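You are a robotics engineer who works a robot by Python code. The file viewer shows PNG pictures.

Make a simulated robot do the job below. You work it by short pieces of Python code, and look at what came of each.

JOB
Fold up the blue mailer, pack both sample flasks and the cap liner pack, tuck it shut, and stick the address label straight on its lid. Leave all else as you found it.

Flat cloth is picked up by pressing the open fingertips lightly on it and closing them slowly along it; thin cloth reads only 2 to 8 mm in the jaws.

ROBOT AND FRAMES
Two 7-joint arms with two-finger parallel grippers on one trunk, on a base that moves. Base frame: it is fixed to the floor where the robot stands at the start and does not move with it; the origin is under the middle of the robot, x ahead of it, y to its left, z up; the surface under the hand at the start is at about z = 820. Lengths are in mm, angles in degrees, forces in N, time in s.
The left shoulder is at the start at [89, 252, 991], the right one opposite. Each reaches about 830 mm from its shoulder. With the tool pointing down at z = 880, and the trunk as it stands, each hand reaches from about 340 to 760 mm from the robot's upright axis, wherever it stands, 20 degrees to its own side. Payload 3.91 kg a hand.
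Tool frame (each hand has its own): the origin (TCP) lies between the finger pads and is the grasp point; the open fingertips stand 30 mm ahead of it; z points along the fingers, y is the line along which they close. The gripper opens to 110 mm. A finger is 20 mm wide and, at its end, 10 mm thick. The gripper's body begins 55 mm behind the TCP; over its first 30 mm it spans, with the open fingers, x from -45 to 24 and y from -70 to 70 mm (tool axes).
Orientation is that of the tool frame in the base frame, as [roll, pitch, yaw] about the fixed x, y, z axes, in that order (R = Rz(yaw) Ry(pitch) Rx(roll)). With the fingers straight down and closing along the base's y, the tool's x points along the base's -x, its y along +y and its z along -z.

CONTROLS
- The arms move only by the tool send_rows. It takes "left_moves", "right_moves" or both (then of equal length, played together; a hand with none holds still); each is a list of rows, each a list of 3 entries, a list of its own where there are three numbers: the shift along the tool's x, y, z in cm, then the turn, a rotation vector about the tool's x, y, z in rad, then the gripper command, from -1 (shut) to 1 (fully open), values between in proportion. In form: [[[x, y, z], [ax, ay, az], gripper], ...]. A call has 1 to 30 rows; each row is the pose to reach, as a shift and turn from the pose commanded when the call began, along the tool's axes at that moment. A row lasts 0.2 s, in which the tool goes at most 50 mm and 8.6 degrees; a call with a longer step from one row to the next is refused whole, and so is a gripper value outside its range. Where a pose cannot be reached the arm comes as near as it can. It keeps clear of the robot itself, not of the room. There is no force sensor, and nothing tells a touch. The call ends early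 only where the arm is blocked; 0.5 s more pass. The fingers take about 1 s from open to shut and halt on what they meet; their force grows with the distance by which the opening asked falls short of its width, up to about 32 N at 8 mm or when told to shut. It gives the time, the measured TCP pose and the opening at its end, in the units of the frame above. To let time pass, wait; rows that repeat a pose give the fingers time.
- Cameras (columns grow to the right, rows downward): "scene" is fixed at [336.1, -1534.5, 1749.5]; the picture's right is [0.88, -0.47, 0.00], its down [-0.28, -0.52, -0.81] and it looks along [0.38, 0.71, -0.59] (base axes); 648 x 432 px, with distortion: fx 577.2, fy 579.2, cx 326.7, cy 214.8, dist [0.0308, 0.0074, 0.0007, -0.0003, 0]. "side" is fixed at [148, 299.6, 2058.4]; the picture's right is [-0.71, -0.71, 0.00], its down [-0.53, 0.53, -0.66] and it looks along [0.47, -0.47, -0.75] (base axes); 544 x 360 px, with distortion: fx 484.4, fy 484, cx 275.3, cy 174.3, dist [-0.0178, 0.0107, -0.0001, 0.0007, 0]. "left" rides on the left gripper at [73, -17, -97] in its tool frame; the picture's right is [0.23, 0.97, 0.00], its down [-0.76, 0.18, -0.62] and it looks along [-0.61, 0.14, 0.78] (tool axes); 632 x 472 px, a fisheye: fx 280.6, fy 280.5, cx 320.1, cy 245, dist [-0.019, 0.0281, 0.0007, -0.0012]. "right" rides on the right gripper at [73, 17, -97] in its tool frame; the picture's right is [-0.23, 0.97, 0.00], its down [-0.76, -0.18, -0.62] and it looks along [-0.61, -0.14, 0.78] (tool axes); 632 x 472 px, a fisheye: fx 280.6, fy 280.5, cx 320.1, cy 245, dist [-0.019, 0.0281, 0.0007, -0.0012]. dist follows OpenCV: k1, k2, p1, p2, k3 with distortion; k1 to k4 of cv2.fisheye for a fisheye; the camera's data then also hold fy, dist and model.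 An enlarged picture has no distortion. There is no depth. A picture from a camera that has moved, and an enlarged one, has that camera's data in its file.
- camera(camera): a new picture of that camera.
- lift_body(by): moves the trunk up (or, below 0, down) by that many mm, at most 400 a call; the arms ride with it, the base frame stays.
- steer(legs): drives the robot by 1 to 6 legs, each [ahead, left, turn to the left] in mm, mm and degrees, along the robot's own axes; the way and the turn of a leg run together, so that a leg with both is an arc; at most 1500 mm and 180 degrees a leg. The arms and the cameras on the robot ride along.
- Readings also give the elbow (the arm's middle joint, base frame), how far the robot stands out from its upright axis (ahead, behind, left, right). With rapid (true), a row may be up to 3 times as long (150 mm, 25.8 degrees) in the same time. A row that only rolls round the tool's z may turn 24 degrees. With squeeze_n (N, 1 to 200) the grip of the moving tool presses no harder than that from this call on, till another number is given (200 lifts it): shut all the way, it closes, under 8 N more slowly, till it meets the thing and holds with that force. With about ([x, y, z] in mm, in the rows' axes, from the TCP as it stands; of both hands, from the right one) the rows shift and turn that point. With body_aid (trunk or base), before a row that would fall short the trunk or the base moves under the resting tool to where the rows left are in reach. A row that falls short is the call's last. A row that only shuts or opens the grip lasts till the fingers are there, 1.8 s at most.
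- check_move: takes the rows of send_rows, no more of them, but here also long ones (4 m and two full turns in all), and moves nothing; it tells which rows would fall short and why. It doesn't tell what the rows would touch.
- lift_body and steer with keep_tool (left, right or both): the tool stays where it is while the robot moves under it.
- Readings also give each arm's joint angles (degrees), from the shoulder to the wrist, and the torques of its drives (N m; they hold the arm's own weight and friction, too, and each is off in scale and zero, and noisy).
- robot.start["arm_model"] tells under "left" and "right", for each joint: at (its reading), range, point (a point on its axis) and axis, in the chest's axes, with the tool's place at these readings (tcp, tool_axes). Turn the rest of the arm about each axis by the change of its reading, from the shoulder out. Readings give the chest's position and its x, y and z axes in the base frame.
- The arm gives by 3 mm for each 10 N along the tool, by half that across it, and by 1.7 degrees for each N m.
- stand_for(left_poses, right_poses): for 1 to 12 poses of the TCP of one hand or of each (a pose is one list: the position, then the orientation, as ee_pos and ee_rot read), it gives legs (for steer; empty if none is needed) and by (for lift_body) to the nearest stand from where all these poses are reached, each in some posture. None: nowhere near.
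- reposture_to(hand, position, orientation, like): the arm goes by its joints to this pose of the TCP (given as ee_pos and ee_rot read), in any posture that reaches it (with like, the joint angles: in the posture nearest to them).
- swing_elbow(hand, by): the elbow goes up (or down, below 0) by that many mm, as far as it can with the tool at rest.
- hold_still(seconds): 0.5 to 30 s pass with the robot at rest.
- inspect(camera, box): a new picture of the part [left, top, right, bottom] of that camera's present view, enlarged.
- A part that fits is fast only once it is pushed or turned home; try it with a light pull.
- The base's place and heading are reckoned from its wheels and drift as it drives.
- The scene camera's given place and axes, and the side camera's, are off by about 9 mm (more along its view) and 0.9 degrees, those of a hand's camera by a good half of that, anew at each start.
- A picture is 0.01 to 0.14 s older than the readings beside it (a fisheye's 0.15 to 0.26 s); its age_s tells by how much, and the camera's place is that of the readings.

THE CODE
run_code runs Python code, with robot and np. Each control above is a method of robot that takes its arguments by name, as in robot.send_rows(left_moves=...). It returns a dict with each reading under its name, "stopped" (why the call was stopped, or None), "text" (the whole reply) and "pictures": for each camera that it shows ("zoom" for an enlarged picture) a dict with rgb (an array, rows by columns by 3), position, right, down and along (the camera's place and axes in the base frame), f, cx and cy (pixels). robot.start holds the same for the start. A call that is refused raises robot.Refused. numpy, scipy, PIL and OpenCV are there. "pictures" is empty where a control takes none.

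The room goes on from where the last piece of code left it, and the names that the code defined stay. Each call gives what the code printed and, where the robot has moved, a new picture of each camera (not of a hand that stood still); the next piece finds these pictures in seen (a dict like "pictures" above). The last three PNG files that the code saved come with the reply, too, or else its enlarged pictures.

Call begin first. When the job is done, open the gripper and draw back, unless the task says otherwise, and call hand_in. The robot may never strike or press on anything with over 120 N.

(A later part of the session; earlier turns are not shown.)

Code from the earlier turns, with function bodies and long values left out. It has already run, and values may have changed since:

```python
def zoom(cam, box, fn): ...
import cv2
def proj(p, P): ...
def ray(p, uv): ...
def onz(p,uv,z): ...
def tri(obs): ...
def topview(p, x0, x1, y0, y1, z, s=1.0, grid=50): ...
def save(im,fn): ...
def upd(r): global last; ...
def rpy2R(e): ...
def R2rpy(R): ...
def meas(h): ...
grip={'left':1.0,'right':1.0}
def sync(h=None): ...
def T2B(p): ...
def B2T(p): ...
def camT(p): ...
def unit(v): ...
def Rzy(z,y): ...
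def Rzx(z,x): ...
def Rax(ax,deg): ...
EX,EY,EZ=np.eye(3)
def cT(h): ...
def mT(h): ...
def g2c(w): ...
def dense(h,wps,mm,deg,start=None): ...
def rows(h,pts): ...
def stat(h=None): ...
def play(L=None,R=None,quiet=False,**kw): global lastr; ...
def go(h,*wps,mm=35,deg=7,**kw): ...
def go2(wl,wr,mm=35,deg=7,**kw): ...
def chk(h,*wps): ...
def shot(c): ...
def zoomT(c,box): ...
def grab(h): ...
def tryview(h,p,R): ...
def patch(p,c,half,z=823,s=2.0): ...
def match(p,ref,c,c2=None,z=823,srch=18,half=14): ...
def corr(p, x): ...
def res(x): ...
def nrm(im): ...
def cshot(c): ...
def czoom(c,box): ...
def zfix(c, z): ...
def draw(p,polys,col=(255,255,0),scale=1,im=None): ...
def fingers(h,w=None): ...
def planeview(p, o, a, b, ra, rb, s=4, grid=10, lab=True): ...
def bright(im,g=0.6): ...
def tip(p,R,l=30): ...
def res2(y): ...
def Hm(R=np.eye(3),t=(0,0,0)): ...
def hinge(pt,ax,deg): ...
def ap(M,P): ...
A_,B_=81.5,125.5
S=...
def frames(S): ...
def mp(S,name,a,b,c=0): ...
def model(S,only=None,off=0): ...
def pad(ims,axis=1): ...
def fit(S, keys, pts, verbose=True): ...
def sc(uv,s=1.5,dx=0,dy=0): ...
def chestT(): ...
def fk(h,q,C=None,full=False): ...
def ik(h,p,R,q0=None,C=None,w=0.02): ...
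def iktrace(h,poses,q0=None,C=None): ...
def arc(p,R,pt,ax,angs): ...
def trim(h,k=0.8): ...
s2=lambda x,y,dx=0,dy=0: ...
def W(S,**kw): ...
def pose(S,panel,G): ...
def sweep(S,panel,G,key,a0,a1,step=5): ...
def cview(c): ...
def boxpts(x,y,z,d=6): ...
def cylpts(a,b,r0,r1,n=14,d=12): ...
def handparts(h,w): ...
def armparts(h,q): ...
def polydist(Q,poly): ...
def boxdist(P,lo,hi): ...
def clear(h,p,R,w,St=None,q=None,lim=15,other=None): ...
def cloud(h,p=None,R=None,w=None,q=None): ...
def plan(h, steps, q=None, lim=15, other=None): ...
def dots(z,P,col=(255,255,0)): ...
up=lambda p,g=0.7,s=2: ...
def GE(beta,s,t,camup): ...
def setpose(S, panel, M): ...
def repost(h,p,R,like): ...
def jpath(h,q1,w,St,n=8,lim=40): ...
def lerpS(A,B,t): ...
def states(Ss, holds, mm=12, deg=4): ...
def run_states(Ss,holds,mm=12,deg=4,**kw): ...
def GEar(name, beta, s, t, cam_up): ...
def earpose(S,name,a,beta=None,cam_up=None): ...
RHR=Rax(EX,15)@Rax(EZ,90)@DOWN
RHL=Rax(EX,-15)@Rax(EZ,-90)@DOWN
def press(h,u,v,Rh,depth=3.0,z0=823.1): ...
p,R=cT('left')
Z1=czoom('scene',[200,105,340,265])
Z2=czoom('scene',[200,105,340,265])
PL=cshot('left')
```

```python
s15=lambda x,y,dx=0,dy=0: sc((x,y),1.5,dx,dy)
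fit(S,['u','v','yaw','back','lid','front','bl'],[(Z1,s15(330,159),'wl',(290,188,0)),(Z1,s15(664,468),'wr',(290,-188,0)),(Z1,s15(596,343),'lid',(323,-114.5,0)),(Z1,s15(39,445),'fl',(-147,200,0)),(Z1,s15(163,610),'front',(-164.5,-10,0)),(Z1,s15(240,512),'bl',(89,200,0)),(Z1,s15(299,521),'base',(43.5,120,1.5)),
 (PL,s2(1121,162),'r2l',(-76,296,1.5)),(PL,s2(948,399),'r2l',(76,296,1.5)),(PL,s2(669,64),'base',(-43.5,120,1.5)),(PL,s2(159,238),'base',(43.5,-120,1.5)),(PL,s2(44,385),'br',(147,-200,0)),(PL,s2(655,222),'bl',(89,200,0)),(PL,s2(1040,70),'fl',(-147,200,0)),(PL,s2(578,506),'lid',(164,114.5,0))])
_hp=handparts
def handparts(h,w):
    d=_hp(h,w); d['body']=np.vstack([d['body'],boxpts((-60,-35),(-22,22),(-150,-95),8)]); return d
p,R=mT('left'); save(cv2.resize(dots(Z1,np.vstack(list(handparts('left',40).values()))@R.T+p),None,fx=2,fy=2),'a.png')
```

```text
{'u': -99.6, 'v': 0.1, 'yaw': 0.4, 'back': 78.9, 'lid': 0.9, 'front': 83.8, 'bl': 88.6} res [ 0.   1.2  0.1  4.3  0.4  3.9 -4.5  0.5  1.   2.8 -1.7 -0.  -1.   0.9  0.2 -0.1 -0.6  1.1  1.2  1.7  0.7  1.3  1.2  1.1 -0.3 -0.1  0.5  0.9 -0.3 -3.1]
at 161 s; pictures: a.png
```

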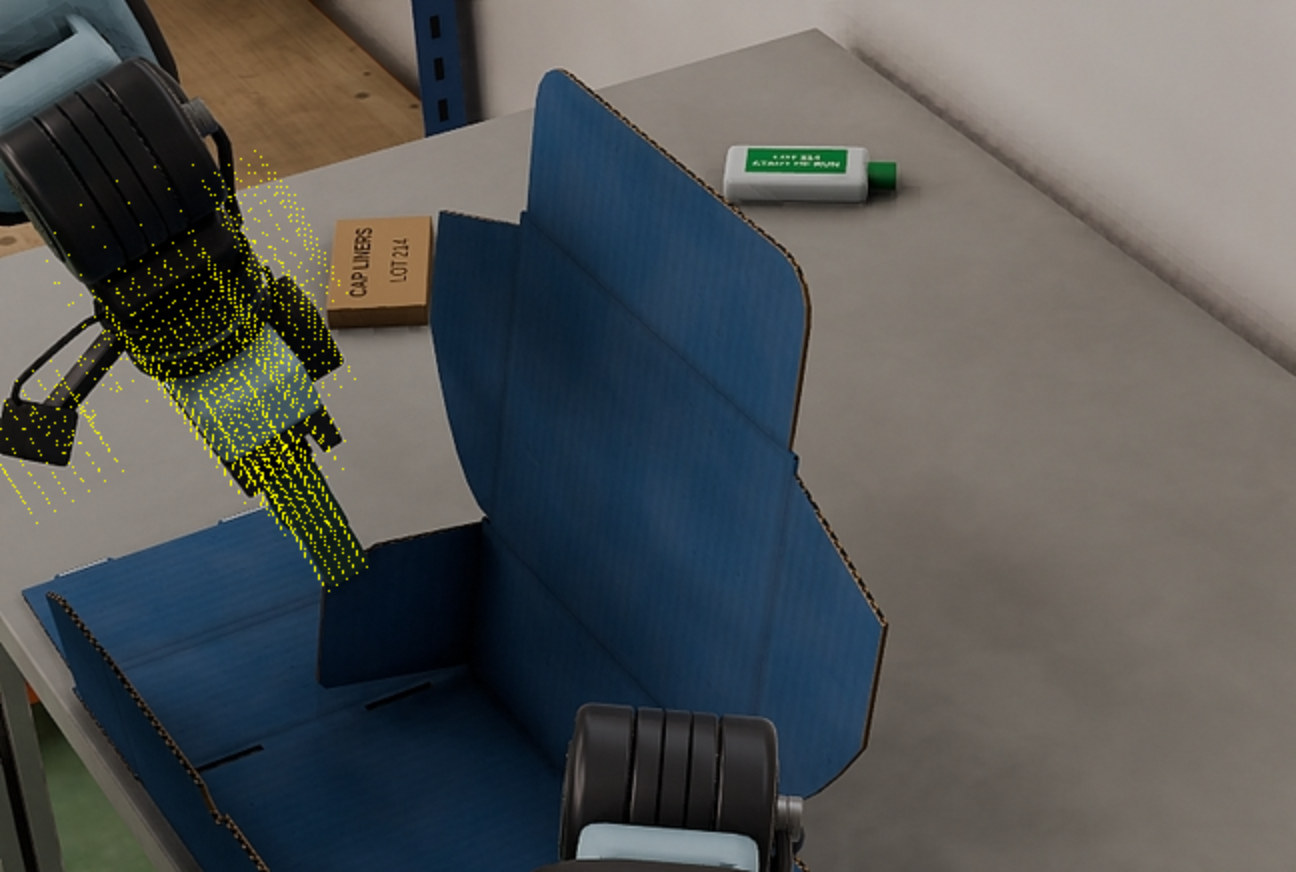

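```python
def handparts(h,w):
    d=_hp(h,w); d['body']=np.vstack([d['body'],boxpts((-48,-24),(-22,22),(-120,-70),8),boxpts((-28,18),(-64,64),(-66,-50),8)]); return d
go('left',([-115,200,990],RHL,0))
press('left',-105,195,RHL)
p,R=cT('right'); go('right',(p+[0,-10,60],R,40),quiet=True)
Sx=W(S,back=82)
p,R=earpose(Sx,'br',0)
go('right',(p-R[:,2]*90,R,40),(p-R[:,2]*50,R)); trim('right')
go('right',(p,R),mm=15); go('right',(None,None,5.5))
Sx=W(S,back=85)
go('right',*[earpose(Sx,'br',a) for a in np.arange(0,133,4)]); robot.hold_still(seconds=1)
go('right',*[earpose(Sx,'br',a) for a in np.arange(128,87,-4)]); go('right',(None,None,40))
p,R=cT('right'); go('right',(p-R[:,2]*55,R))
S['br']=88
PR=cshot('right'); Z1=czoom('side',[250,100,430,300]); save(pad([draw(Z1,model(S)),draw(PR,model(S))]),'b.png')
```

```text
left p [-113.8  198.1  990.7] err [ 1.2 -1.9  0.7] rerr [0.2 0.1 0.1] w 0.2 q [120  55 -85 122 101 -82 -21] elb [-250.  521. 1144.]
left p [-103.1  202.8  854. ] err [ 1.9 -0.   2.3] rerr [0.1 0.  0.1] w 0.2 q [105  54 -93 118  84 -69 -25] elb [-252.  517. 1082.]
right p [  -4.2 -221.7  911.4] err [-0.4 -0.3 -0.7] rerr [ 0.2 -0.1  0.3] w 39.9 q [ 83  49 -53  84 114 -81 -62] elb [-272. -472. 1011.]
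right p [  -8.5 -183.5  878.6] err [ 0.2  0.7 -0.3] rerr [ 0.1  0.1 -0.2] w 39.9 q [ 80  46 -54  86 110 -76 -60] elb [-269. -458.  993.]
right p [  -9.3 -182.7  878.7] err [-0.6  1.6 -0.2] rerr [ 0.1  0.1 -0.2] w 5.9 q [ 80  46 -54  86 110 -76 -60] elb [-269. -458.  993.]
right p [-56.9 -81.3 891.2] err [-0.3  0.8  0.3] rerr [ 0.1  0.3 -0.4] w 5.8 q [ 112   20  -96  107   66 -102  127] elb [-153. -326. 1101.]
right p [ -71.1 -123.   894.9] err [-0.1  1.8  0.4] rerr [-0.3 -0.  -0. ] w 5.6 q [114  39 -96 121  67 -82  81] elb [-199. -423. 1108.]
right p [ -71.4 -123.   895.1] err [-0.4  1.8  0.6] rerr [-0.3 -0.  -0. ] w 39.8 q [114  39 -96 121  66 -82  81] elb [-199. -423. 1108.]
right p [ -87.6 -124.1  947.3] err [-0.5  1.5  0.2] rerr [-0.3 -0.2 -0. ] w 39.8 q [119  40 -92 125  73 -86  83] elb [-204. -429. 1138.]
at 184 s; pictures: scene, right, left, side, b.png
```

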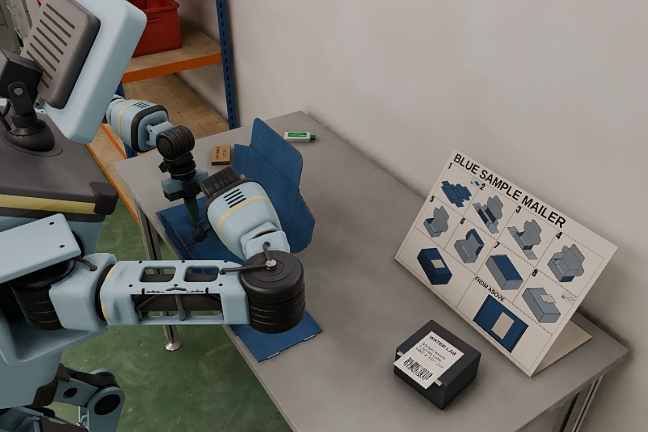

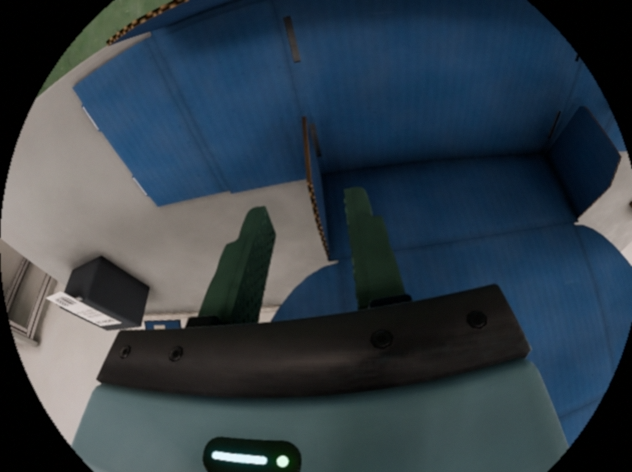

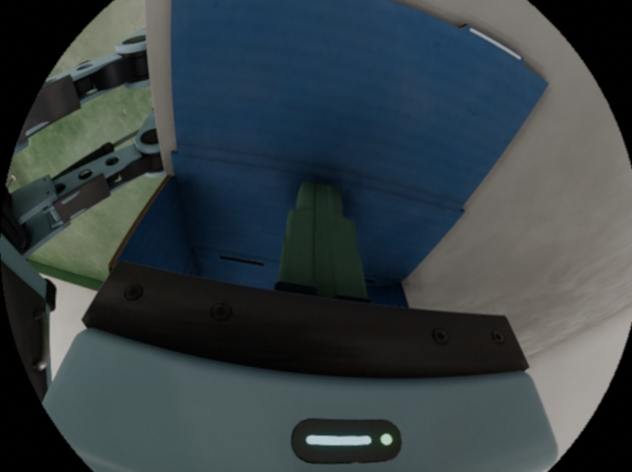

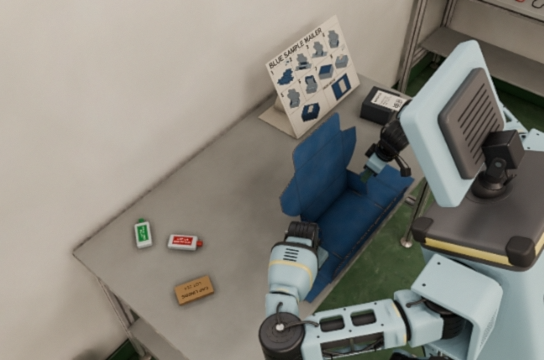

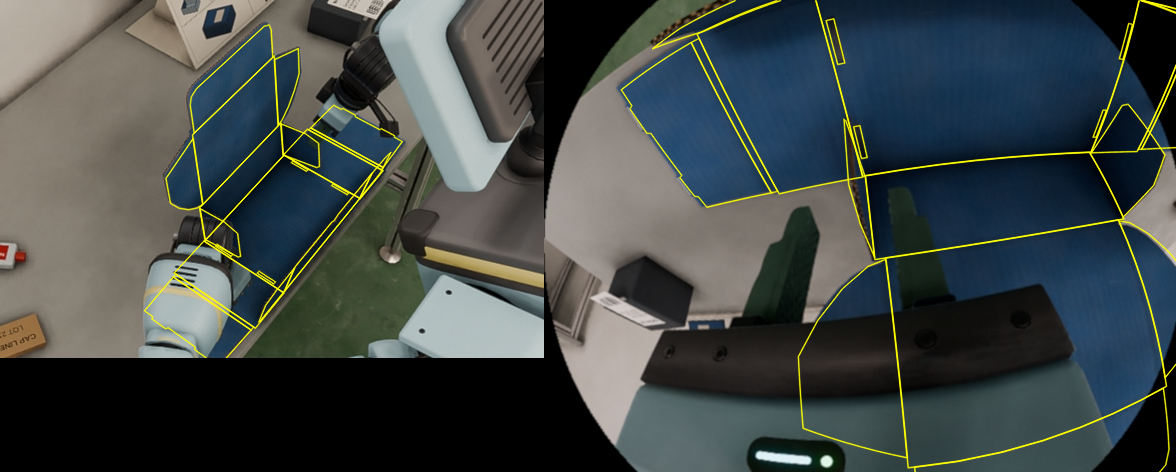

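```python
S.update(br=89,back=78.5)
def frontear(h,n,amax=134):
    p,R=earpose(S,n,0)
    plan(h,[(*earpose(S,n,a),5,W(S,**{n:a})) for a in(0,60,100,132)],q=[105,45,-90,130,75,-90,0],lim=12)
    p0,R0=cT(h)
    go(h,(np.array([p0[0],p0[1],max(p0[2],985)]),R0,30),(p+[0,0,85],R),(p+[0,0,50],R),quiet=True); trim(h)
    go(h,(p,R),mm=15); go(h,(None,None,4.5))
    Sx=W(S,front=86)
    go(h,*[earpose(Sx,n,a) for a in np.linspace(0,amax,28)]); robot.hold_still(seconds=1)
    go(h,*[earpose(Sx,n,a) for a in np.linspace(amax-4,88,10)]); go(h,(None,None,30))
    p,R=cT(h); go(h,(p+[0,0,70],R))
    S[n]=88
frontear('right','fr')
PR=cshot('right'); Z1=czoom('side',[250,100,430,300]); save(pad([draw(Z1,model(S)),draw(PR,model(S))]),'b.png')
```

```text
[-187 -166  889] q [106  50 -90 139  72 -90  -2]  fingers/fr:1
[-151 -144  893] q [111  45 -93 131  75 -87 -64]  fingers/fr:1
[-147 -116  894] q [ 114   39  -96  128   76  -85 -101]  fingers/fr:1
[-157  -95  892] q [ 115   35  -98  128   77  -84 -128]  fingers/front:11 fingers/fr:1
right p [-187.3 -164.7  889.1] err [-0.   0.8 -0. ] rerr [ 0.2  0.  -0.2] w 29.8 q [112  50 -98 139  73 -85   0] elb [-243. -472. 1112.]
right p [-187.9 -165.1  889.3] err [-0.6  0.4  0.2] rerr [ 0.2  0.  -0.1] w 4.0 q [112  50 -98 139  73 -85   0] elb [-240. -471. 1114.]
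right p [-156.   -94.   890.7] err [-1.   0.1 -0.7] rerr [-0.1 -0.2  0.1] w 4.0 q [ 120   33 -103  126   80  -79 -131] elb [-185. -398. 1143.]
right p [-143.2 -123.5  891.7] err [-0.1  1.2 -0.6] rerr [ 0.4 -0.2 -0.1] w 3.3 q [ 118   40 -101  127   80  -80  -90] elb [-202. -426. 1130.]
right p [-143.5 -125.1  892.7] err [-0.4 -0.5  0.4] rerr [ 0.2 -0.1 -0.2] w 30.4 q [ 118   40 -101  127   80  -81  -90] elb [-202. -426. 1130.]
right p [-142.  -123.7  962.7] err [1.1 1.  0.4] rerr [ 0.2 -0.2 -0. ] w 30.4 q [126  40 -96 128  92 -86 -92] elb [-208. -429. 1168.]
at 201 s; pictures: scene, right, side, b.png
```

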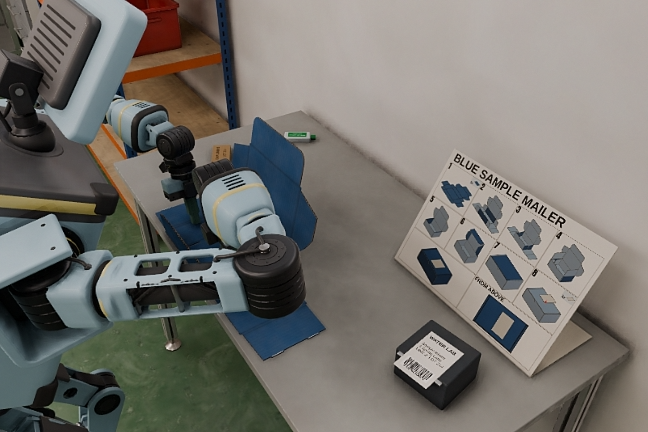

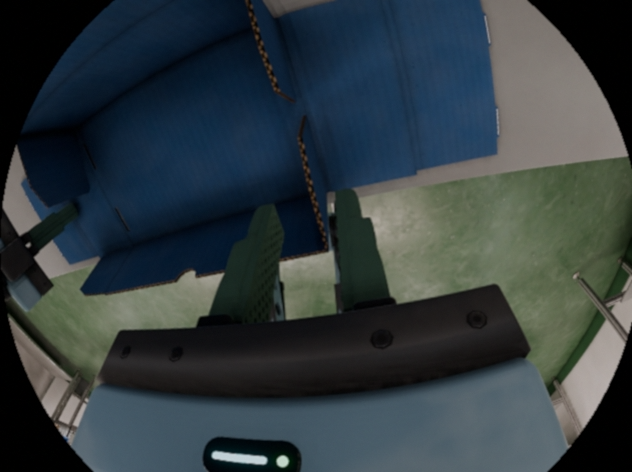

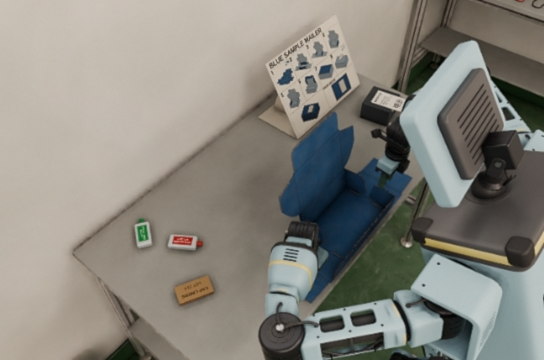

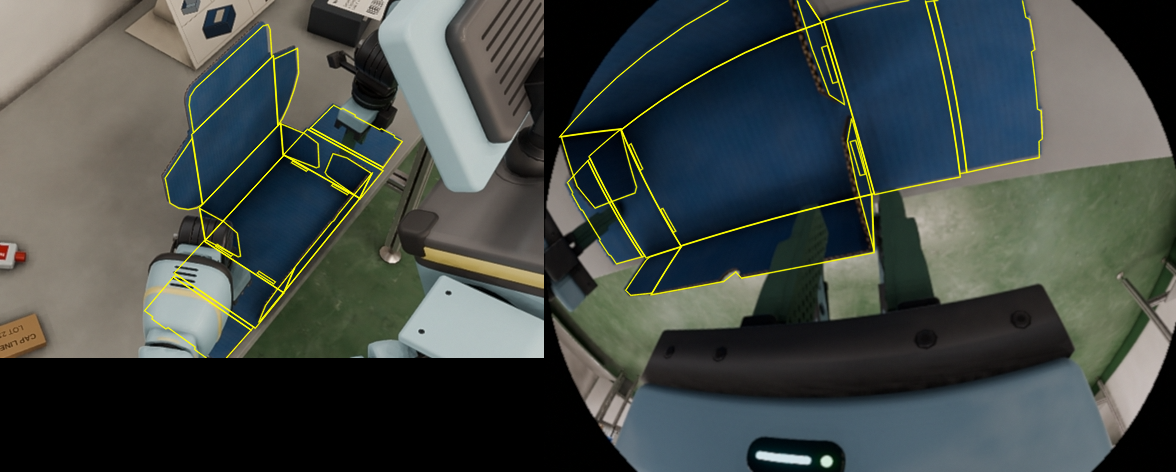

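```python
S.update(fr=90,back=77)
go('right',([-115,-200,975],RHR,0))
press('right',-105,-195,RHR)
p,R=cT('left'); go('left',(p+[0,5,100],R),quiet=True)
frontear('left','fl')
PL=cshot('left'); Z1=czoom('scene',[150,100,420,350]); save(pad([draw(Z1,model(S)),draw(PL,model(S))]),'b.png')
```

```text
right p [-115.8 -201.1  975.6] err [-0.8 -1.1  0.6] rerr [ 0.3 -0.2 -0.1] w 0.0 q [124  60 -93 122 102 -77 -28] elb [-285. -507. 1150.]
right p [-105.6 -202.6  855.2] err [-0.6  0.2  3.5] rerr [-0.2 -0.   0.1] w 0.0 q [ 114   57 -102  118   89  -65  -31] elb [-271. -501. 1105.]
[-190  164  889] q [106  43 -90 138  73 -92   5]  fingers/fl:1
[-153  144  893] q [111  39 -93 130  76 -88 -57]  fingers/fl:1
[-148  115  894] q [114  33 -95 126  77 -86 -95]  fingers/fl:1
[-158   95  892] q [ 116   29  -98  126   78  -85 -123]  fingers/front:11 fingers/fl:1
left p [-188.4  164.6  890.6] err [1.2 0.1 1.5] rerr [ 0.  -0.1 -0.1] w 29.8 q [114  43 -98 138  74 -86   7] elb [-206.  469. 1109.]
left p [-188.8  164.6  890.7] err [0.8 0.1 1.6] rerr [ 0.  -0.1 -0.1] w 4.1 q [114  43 -98 138  74 -86   7] elb [-206.  469. 1109.]
left p [-155.1   93.5  892.6] err [ 1.3 -0.1  1.2] rerr [ 0.1 -0.1 -0. ] w 4.3 q [ 120   28 -102  124   81  -80 -126] elb [-163.  395. 1141.]
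left p [-144.8  124.4  892.8] err [0.1 0.1 0.5] rerr [-0.1  0.3  0.1] w 4.0 q [ 118   34 -100  125   81  -82  -86] elb [-177.  431. 1131.]
left p [-145.1  124.5  892.9] err [-0.2  0.3  0.6] rerr [-0.1  0.3  0.1] w 30.1 q [ 118   34 -100  125   81  -82  -86] elb [-177.  431. 1131.]
left p [-145.1  123.1  961.4] err [-0.3 -1.1 -0.9] rerr [-0.1  0.2 -0.1] w 30.1 q [125  34 -95 126  92 -86 -86] elb [-180.  429. 1167.]
at 222 s; pictures: scene, right, left, side, b.png
```

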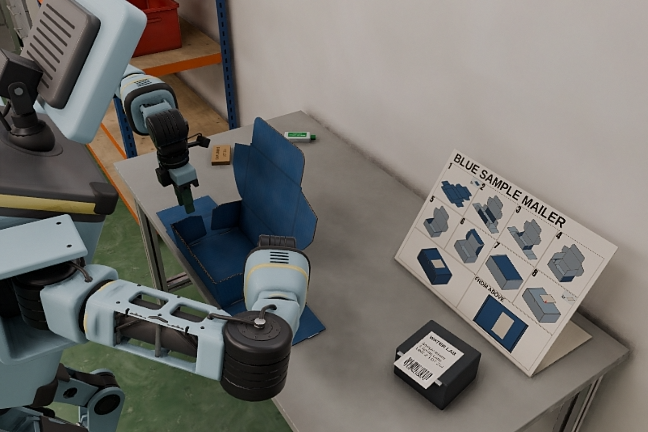

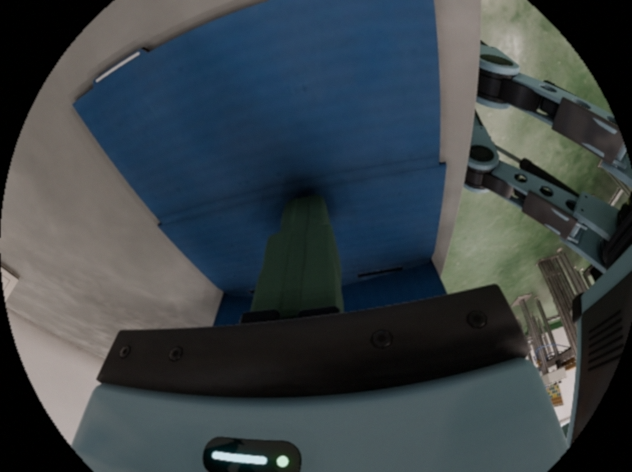

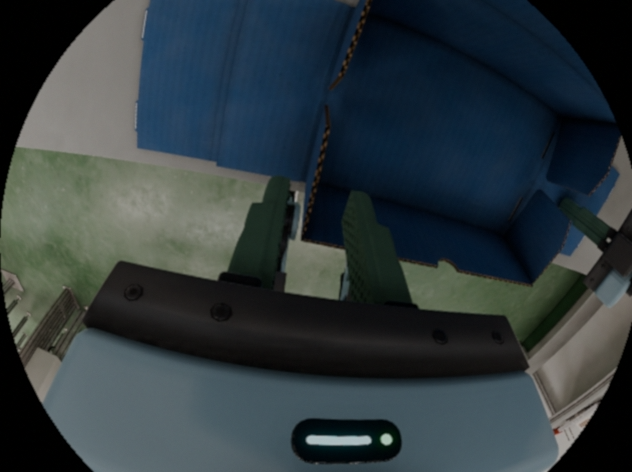

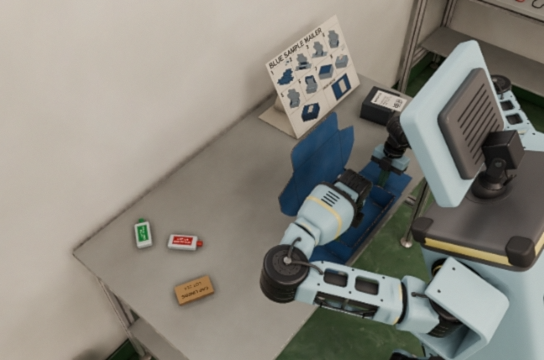

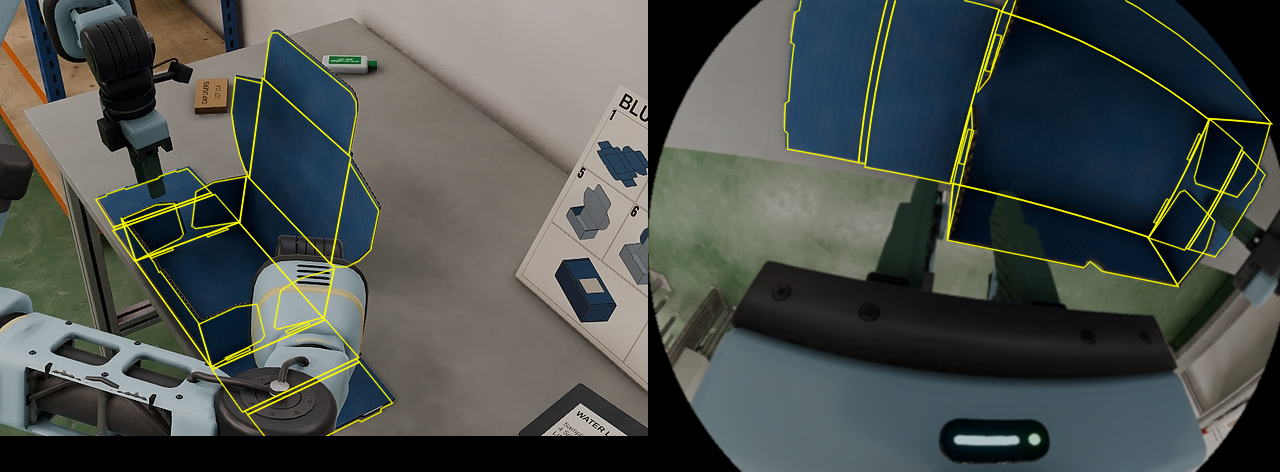

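```python
S.update(fl=90,back=76.5,u=-99,front=83.5)
GB=GEar('bl',65,66,50,False)
p,R=pose(S,'bl',GB)
p0,R0=cT('left')
plan('left',[(p0+[-10,0,20],R0,30,S),(p0+[-10,0,20],Rax(EZ,90)@R0,30,S),(p-R[:,2]*70,R,30,S),(p,R,30,S),(*pose(W(S,back=91),'bl',GB),3,W(S,back=91))],lim=14)
go('left',(p0+[-10,0,20],R0),(p0+[-10,0,20],Rax(EZ,90)@R0),(p-R[:,2]*70,R),quiet=True); trim('left')
go('left',(p,R),mm=15); go('left',(None,None,0))
run_states([S,W(S,back=90.5)],{'left':('bl',GB)},deg=2); robot.hold_still(seconds=2)
go('left',(None,None,30)); p,R=cT('left'); go('left',(p-R[:,2]*70,R))
S['back']=87
PL=cshot('left'); Z1=czoom('scene',[150,100,420,350]); save(pad([draw(Z1,model(S)),draw(PL,model(S))]),'b.png')
```

```text
[-155  124  982] q [128  35 -93 127  95 -88 -85]  
[-155  124  982] q [133  32 -99 123 101 -87   3]  
[-66 125 966] q [ 129   33 -100  115   86  -81   82]  
[-52 125 897] q [ 122   32 -104  111   78  -75   82]  fingers/bl:13
[-69 125 887] q [ 120   33 -107  123   57  -77   97]  fingers/bl:-0
left p [-52.2 125.2 897.7] err [-0.7  0.5  0.4] rerr [ 0.  -0.1 -0.2] w 30.1 q [ 122   32 -105  111   78  -74   82] elb [-173.  416. 1155.]
left p [-53.9 123.6 896.1] err [-2.3 -1.1 -1.2] rerr [-0.1  0.1 -0. ] w 2.1 q [ 122   31 -105  111   78  -74   82] elb [-173.  416. 1152.]
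left p [-70.  125.9 887.4] err [-1.1  1.4  0.3] rerr [-0.   0.5 -0.1] w 2.1 q [ 121   32 -110  123   58  -75   97] elb [-176.  421. 1151.]
left p [-69.6 126.4 887.9] err [-0.7  1.8  0.8] rerr [-0.   0.5 -0.1] w 29.9 q [ 121   32 -110  123   58  -75   97] elb [-175.  421. 1154.]
left p [-99.  125.8 950.9] err [0.1 0.8 0.7] rerr [-0.   0.5 -0. ] w 29.9 q [ 130   34 -104  130   68  -80   99] elb [-185.  432. 1187.]
at 236 s; pictures: scene, left, side, b.png
```

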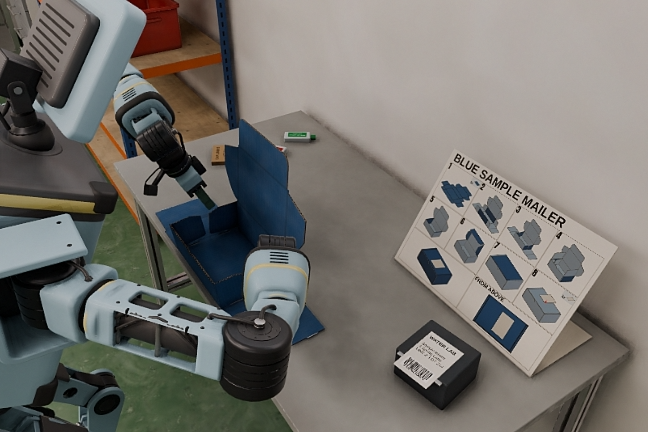

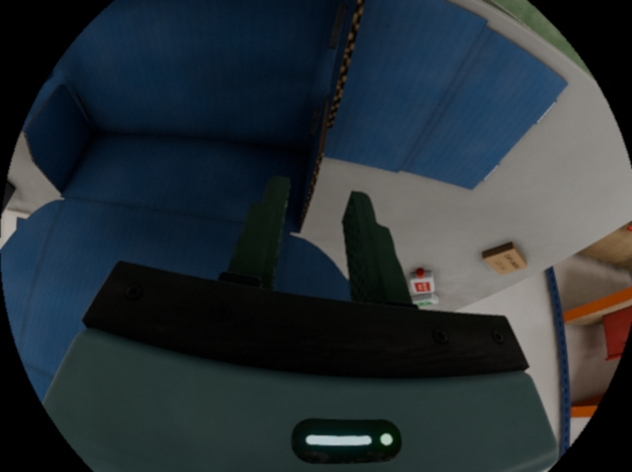

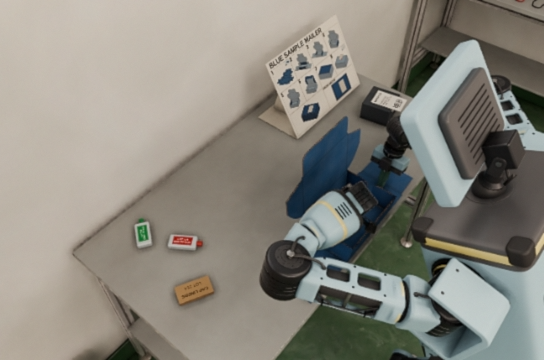

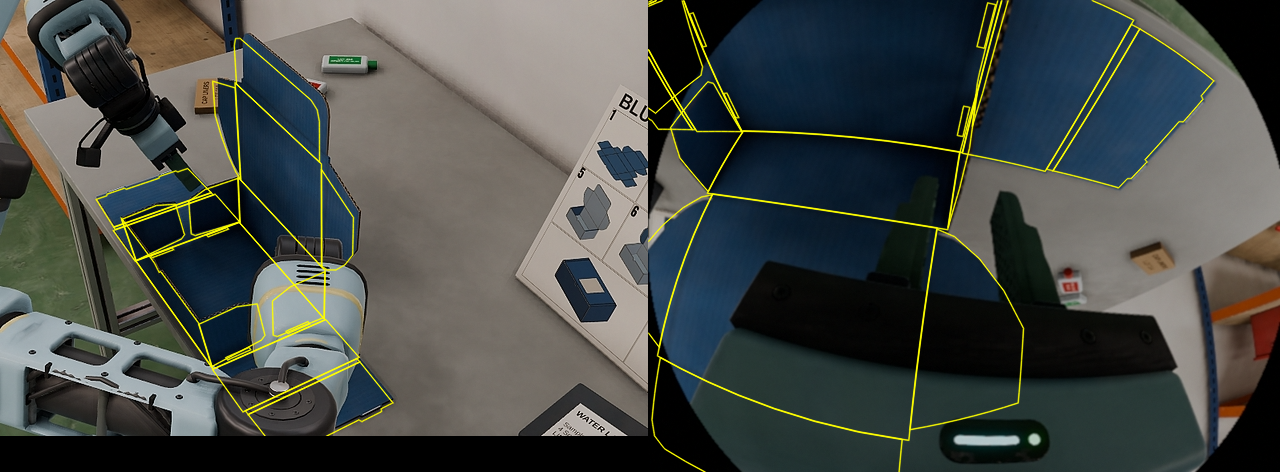

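```python
S.update(back=84.5,lid=0.5)
def GFront(sv,v=55,s=71.5,a=30):
    a=np.radians(a); return Hm(Rzx([np.cos(a),-sv*np.sin(a),0],[np.sin(a),sv*np.cos(a),0]),[-A_-s,sv*v,0])
def sidetool(S,sv,corner,psi,w,uu=0):
    # corner: (v,z) in the base panel's frame of the inner finger's tip edge on its pad side
    ps=np.radians(psi); z=np.array([0,-sv*np.cos(ps),-np.sin(ps)]); R=Rzx(z,[-1,0,0])
    out=np.array([0,sv*np.sin(ps),-np.cos(ps)])     # from inner finger toward outer finger
    p=np.array([uu,sv*corner[0],corner[1]])+out*w/2-30*z
    M=frames(S)['base']; return ap(M,p),M[:3,:3]@R
def side1(S,sv,th):
    rad=np.interp(th,[0,40],[152,140]); psi=np.interp(th,[0,45,100],[45,45,80])
    c=np.array([B_+rad*np.cos(np.radians(th)),rad*np.sin(np.radians(th))])
    ps=np.radians(psi); c=c+10*np.array([np.sin(ps),-np.cos(ps)])   # the finger's back touches here
    return sidetool(S,sv,c,psi,0)
def flapS(S,sv,sl,phi):
    k='l' if sv>0 else 'r'; return W(S,**{'s'+k:sl,'r1'+k:phi/2,'r2'+k:phi/2})
def side2(S,sv,phi,r=57,gap=1.0,psi=None,extra=0):
    k='l' if sv>0 else 'r'; St=flapS(S,sv,90,phi); M=frames(St); Bi=np.linalg.inv(M['base'])
    psi=np.interp(phi,[40,70,90,120,150],[80,74,74,82,90]) if psi is None else psi
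    c=ap(Bi@M['r2'+k],[0,sv*(216+r),-1.5]); c=np.array([sv*c[1],c[2]])
    ps=np.radians(psi); out=np.array([np.sin(ps),-np.cos(ps)])
    n=(Bi@M['r2'+k])[:3,2]; n=np.array([sv*n[1],n[2]])   # flap's inner normal
    if n@(-out)>0: c=c+10*out        # the back corner of the tip is the one that touches
    w=(B_+1.5+gap-c[0])/out[0]+extra
    return (*sidetool(S,sv,c,psi,w),w)
GFR=GFront(-1); Sh=W(S,front=88)
plan('right',[(*pose(S,'front',GFR),3,S),(*pose(W(Sh,z=845,roll=5),'front',GFR),3,None)])
oth=cloud('right',*pose(Sh,'front',GFR),3)
def sguess(th): 
    phi=min(36,th*0.67); return flapS(Sh,1,min(90,th-phi*0.45),phi)
q=plan('left',[(*side1(Sh,1,th),0,sguess(th)) for th in(7,15,30,45,60,80,106)],q=[100,70,-90,110,100,-50,50],other=oth,lim=10)
for phi in(40,60,75,90,110,130,150,170,180):
    p,R,w=side2(Sh,1,phi); print(phi,round(w),end=' '); q=plan('left',[(p,R,w,flapS(Sh,1,90,phi))],q=q,other=oth,lim=6)
```

```text
[-188  -56  893] q [105  46 -94 137  68 -57   0]  fingers/front:-0
[-183  -62  911] q [105  50 -91 135  80 -53  -7]  
[-101  303  854] q [ 92  74 -85 107 123 -54  14]  fingers/table:6 fingers/r2l:-1
[-101  296  874] q [ 94  74 -84 109 123 -55  17]  fingers/r2l:-1
[-101  278  907] q [ 97  74 -83 112 121 -56  24]  fingers/r2l:-1
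[-101  253  935] q [101  72 -82 115 120 -57  31]  fingers/r2l:-1
[-101  221  961] q [109  66 -83 119 109 -63  49]  fingers/r2l:-1
[-100  171  983] q [117  53 -86 120 101 -73  67]  fingers/r2l:-1
[-100  102  984] q [123  35 -90 114  97 -81  80]  fingers/r2l:-1
40 31 [-100  118  981] q [123  38 -90 116  97 -81  79]  fingers/r2l:-0
60 46 [-100  113  962] q [120  39 -90 117  95 -77  78]  fingers/r2l:0
75 64 [-100  106  947] q [118  39 -91 117  93 -74  78]  fingers/sl:3 fingers/r1l:3 fingers/r2l:-0
90 67 [-100  104  931] q [116  39 -92 116  91 -72  78]  fingers/fl:4 fingers/bl:2 fingers/sl:1 fingers/r1l:4 fingers/r2l:-0
110 63 [-100  102  915] q [116  35 -95 115  89 -75  80]  fingers/fl:3 fingers/bl:2 fingers/sl:1 fingers/r1l:6 fingers/r2l:0
130 54 [-100  104  900] q [117  32 -97 113  87 -78  82]  fingers/fl:3 fingers/bl:2 fingers/sl:1 fingers/r1l:5 fingers/r2l:-0
150 39 [-100  109  888] q [117  30 -99 112  86 -81  83]  fingers/fl:3 fingers/bl:2 fingers/sl:1 fingers/r1l:2 fingers/r2l:0
170 21 [-100  118  880] q [ 116   31 -100  112   85  -81   83]  fingers/fl:3 fingers/bl:2 fingers/sl:1 fingers/r1l:1 fingers/r2l:0
180 11 [-100  123  878] q [ 116   32 -100  113   85  -80   82]  fingers/fl:3 fingers/bl:2 fingers/sl:1 fingers/r1l:1 fingers/r2l:0
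at 236 s; pictures: none, as the robot has not moved
```

```python
p7,R7=side1(Sh,1,7)
p0,R0=cT('left')
go('left',(p0+[-10,0,40],R0,0),(p7+[0,40,120],R7),(p7+[0,35,10],R7),quiet=True); trim('left')
p,R=pose(S,'front',GFR); p0,R0=cT('right')
go('right',(p0+[0,-5,125],R0),(p-R[:,2]*85,R,35),(p-R[:,2]*50,R),quiet=True); trim('right')
go('right',(p,R),mm=15); go('right',(None,None,0))
Sup=W(Sh,z=843,roll=5.5,pitch=5)
run_states([S,Sh,Sup],{'right':('front',GFR)})
PL=cshot('left'); Z1=czoom('side',[220,130,430,330]); save(pad([draw(Z1,model(Sup)),draw(PL,model(Sup))]),'b.png')
```

```text
right p [-186.3  -55.7  890.8] err [ 1.9 -0.2 -1.7] rerr [0.1 0.3 0.3] w 35.0 q [108  46 -99 136  68 -54   1] elb [-231. -455. 1094.]
right p [-186.5  -56.   890.8] err [ 1.7 -0.5 -1.7] rerr [-0.2 -0.1  0.3] w 2.8 q [108  46 -99 136  68 -54   1] elb [-228. -456. 1095.]
right p [-175.5  -62.7  916. ] err [ 1.  -0.6  0.1] rerr [-0.2 -0.3  0.1] w 2.8 q [112  50 -97 131  90 -50 -12] elb [-243. -470. 1105.]
at 245 s; pictures: scene, right, left, side, b.png
```

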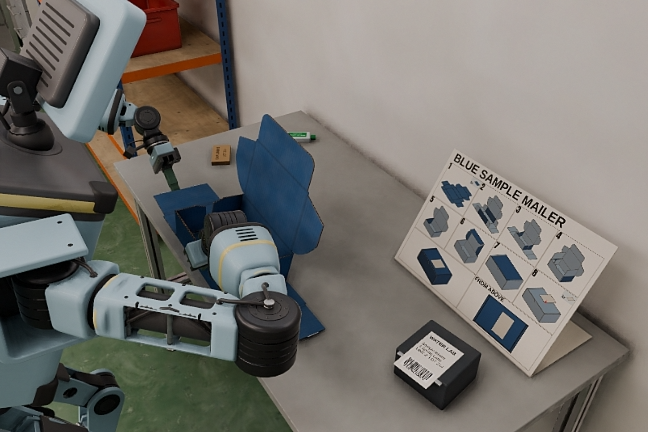

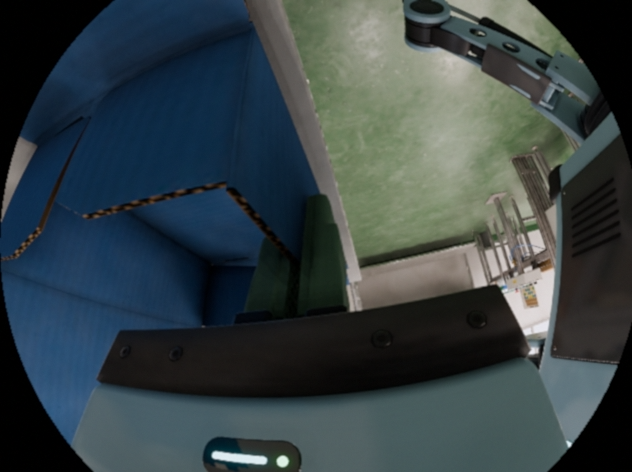

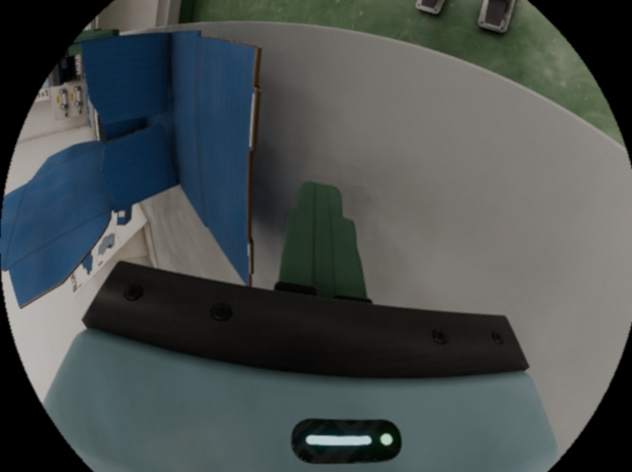

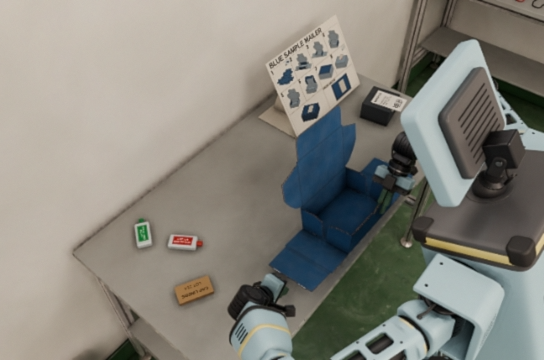

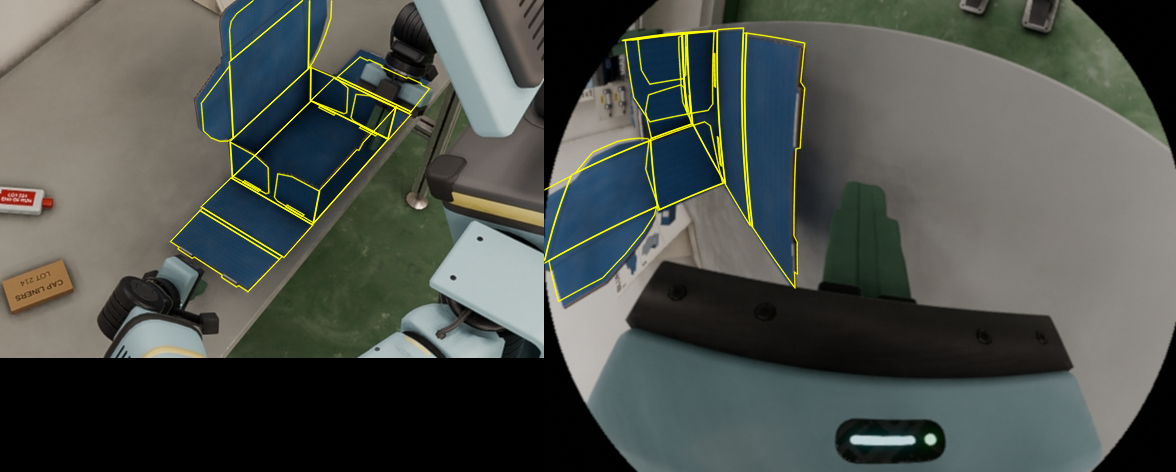

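```python
go('left',(p7,R7),side1(Sh,1,12),mm=12)
run_states([Sup,Sh],{'right':('front',GFR)})
go('left',*[side1(Sh,1,t) for t in np.arange(15,61,4)])
PL=cshot('left'); Z1=czoom('scene',[140,130,320,290]); save(pad([draw(Z1,model(sguess(59))),draw(PL,model(sguess(59)))]),'a.png')
go('left',*[side1(Sh,1,t) for t in np.linspace(63,104,11)])
PL=cshot('left'); Z1=czoom('scene',[140,130,320,290]); save(pad([draw(Z1,model(sguess(104))),draw(PL,model(sguess(104)))]),'b.png')
```

```text
left p [-100.9  300.1  865.7] err [ 0.2  1.1 -0.8] rerr [-0.2  0.1 -0.1] w 0.0 q [ 108   74 -103  108  128  -51   12] elb [-349.  580. 1107.]
right p [-181.4  -55.7  892.3] err [ 1.3 -0.3 -0.7] rerr [-0.1  0.2 -0.1] w 2.8 q [111  46 -99 133  77 -53  -2] elb [-228. -458. 1103.]
left p [-101.1  224.3  959.1] err [-0.6  0.8 -0.8] rerr [ 0.2  0.1 -0. ] w 0.0 q [ 120   66 -100  119  114  -56   44] elb [-311.  561. 1145.]
left p [-98.8 106.1 984.4] err [ 0.9 -0.7 -0.7] rerr [ 0.6  0.3 -0.2] w 0.0 q [ 131   34 -102  114  102  -72   78] elb [-188.  429. 1212.]
at 254 s; pictures: scene, right, left, side, a.png, b.png
```

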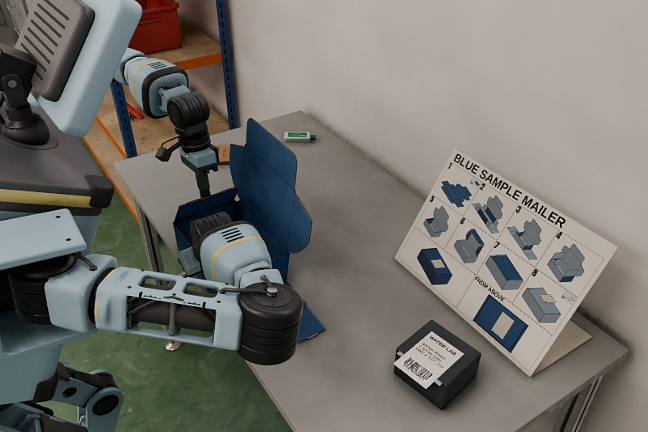

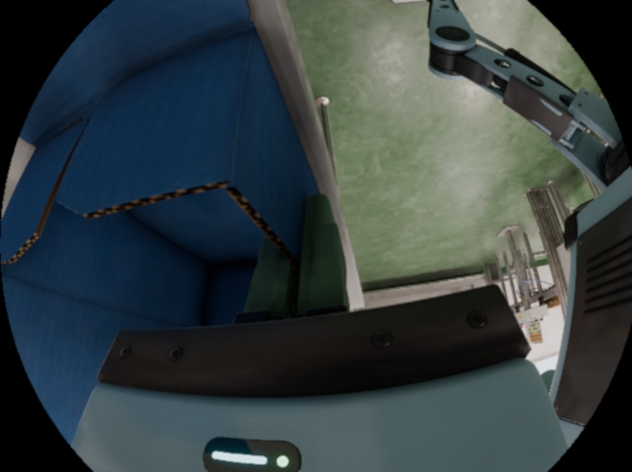

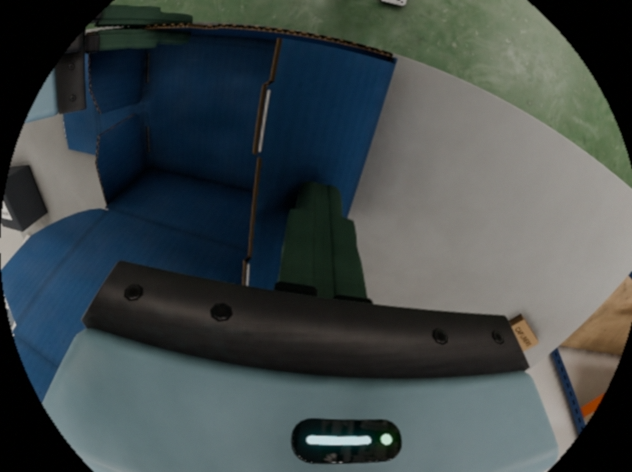

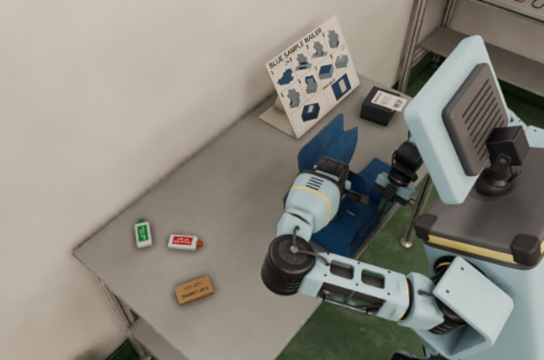

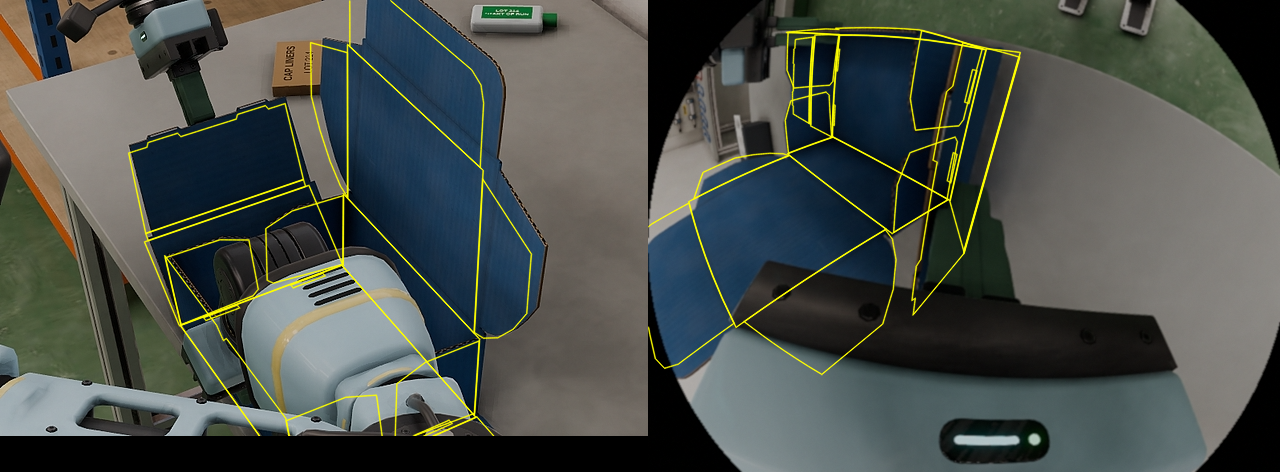

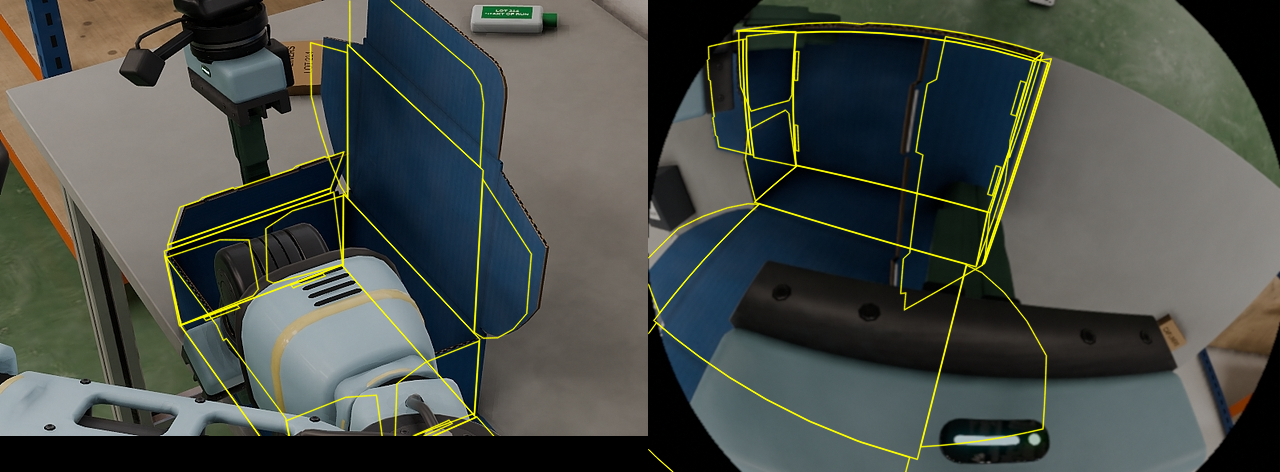

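```python
def roll_rows(h,Sb,sv,phis,extra,r=57,gap=1.0):
    pts=[]; wl=(grip[h]+1)*55
    for phi,ex in zip(phis,extra):
        p,R,w=side2(Sb,sv,phi,r=r,gap=gap,extra=ex)
        if abs(w-wl)<3.3:
            p,R,w=side2(Sb,sv,phi,r=r,gap=gap,extra=ex+(wl-w))
        wl=w; pts.append((p,R,w))
    return pts
def runw(h,pts,mm=10,deg=5): return go(h,*pts,mm=mm,deg=deg)
# open in steps so that the inner finger stays where it is
pts=[side2(Sh,1,40,extra=e) for e in(-24,-16,-8,0,8)]
runw('left',pts)
phis=np.arange(45,96,5); runw('left',roll_rows('left',Sh,1,phis,[10]*len(phis)))
St=flapS(W(Sh,back=81),1,90,95)
PL=cshot('left'); Z1=czoom('scene',[150,160,290,270]); save(pad([draw(Z1,model(St,only=['sl','r1l','r2l'])),draw(PL,model(St,only=['sl','r1l','r2l']))]),'a.png')
```

```text
left p [-99.3 121.5 980.6] err [ 0.5 -0.5 -0. ] rerr [-0.   0.2 -0.1] w 38.8 q [ 130   37 -104  115  101  -71   76] elb [-198.  441. 1214.]
left p [-100.4  106.8  925.7] err [-0.7 -0.1 -0.2] rerr [-0.1  0.5 -0. ] w 74.1 q [ 123   37 -105  115   94  -63   77] elb [-191.  440. 1179.]
at 258 s; pictures: scene, left, side, a.png
```

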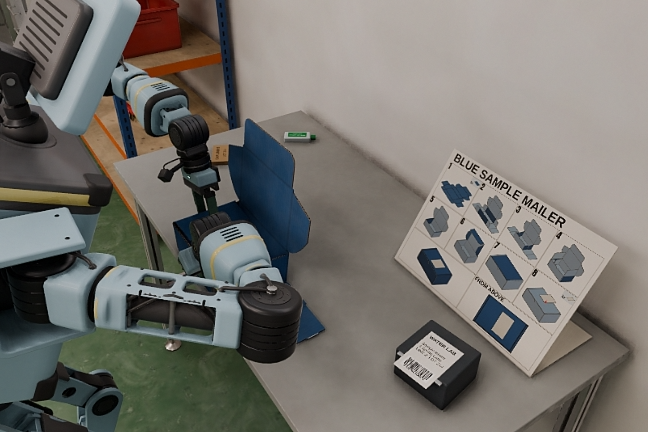

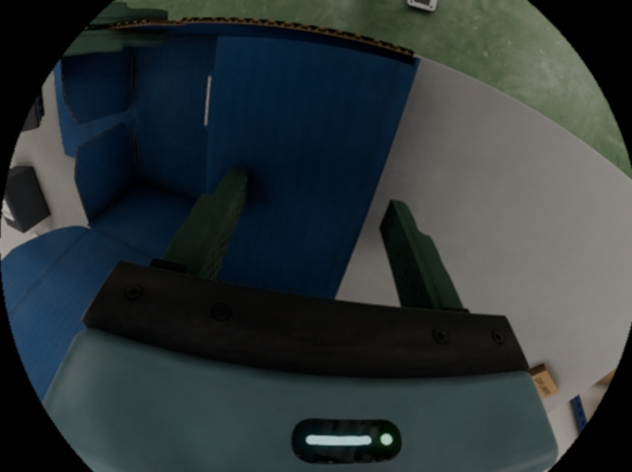

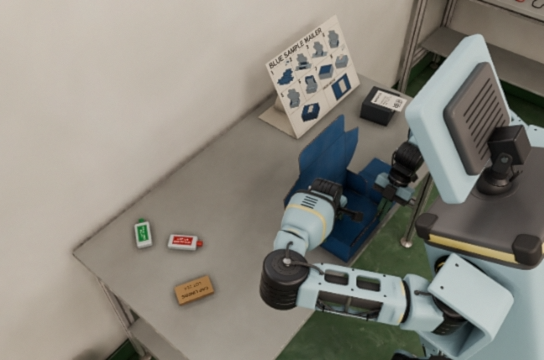

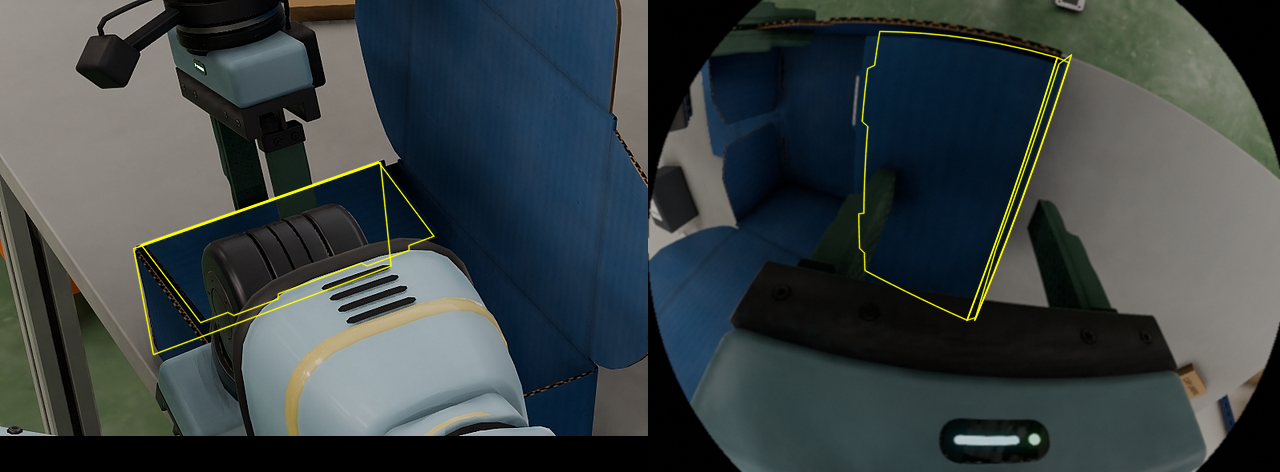

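```python
phis=np.arange(100,161,5); ex=np.interp(phis,[100,115],[6,0]); runw('left',roll_rows('left',Sh,1,phis,ex,gap=0))
St=flapS(W(Sh,back=83),1,90,160)
PL=cshot('left'); PR=cshot('right'); Z1=czoom('left',[200,30,440,270]); save(pad([bright(Z1['rgb']),draw(PL,model(St,only=['sl','r1l','r2l','base']))]),'a.png')
```

```text
left p [-101.   111.3  883.7] err [-1.2 -1.2  0.5] rerr [ 0.2  0.3 -0. ] w 28.6 q [ 124   27 -112  111   90  -71   83] elb [-166.  395. 1173.]
at 261 s; pictures: scene, left, side, a.png
```

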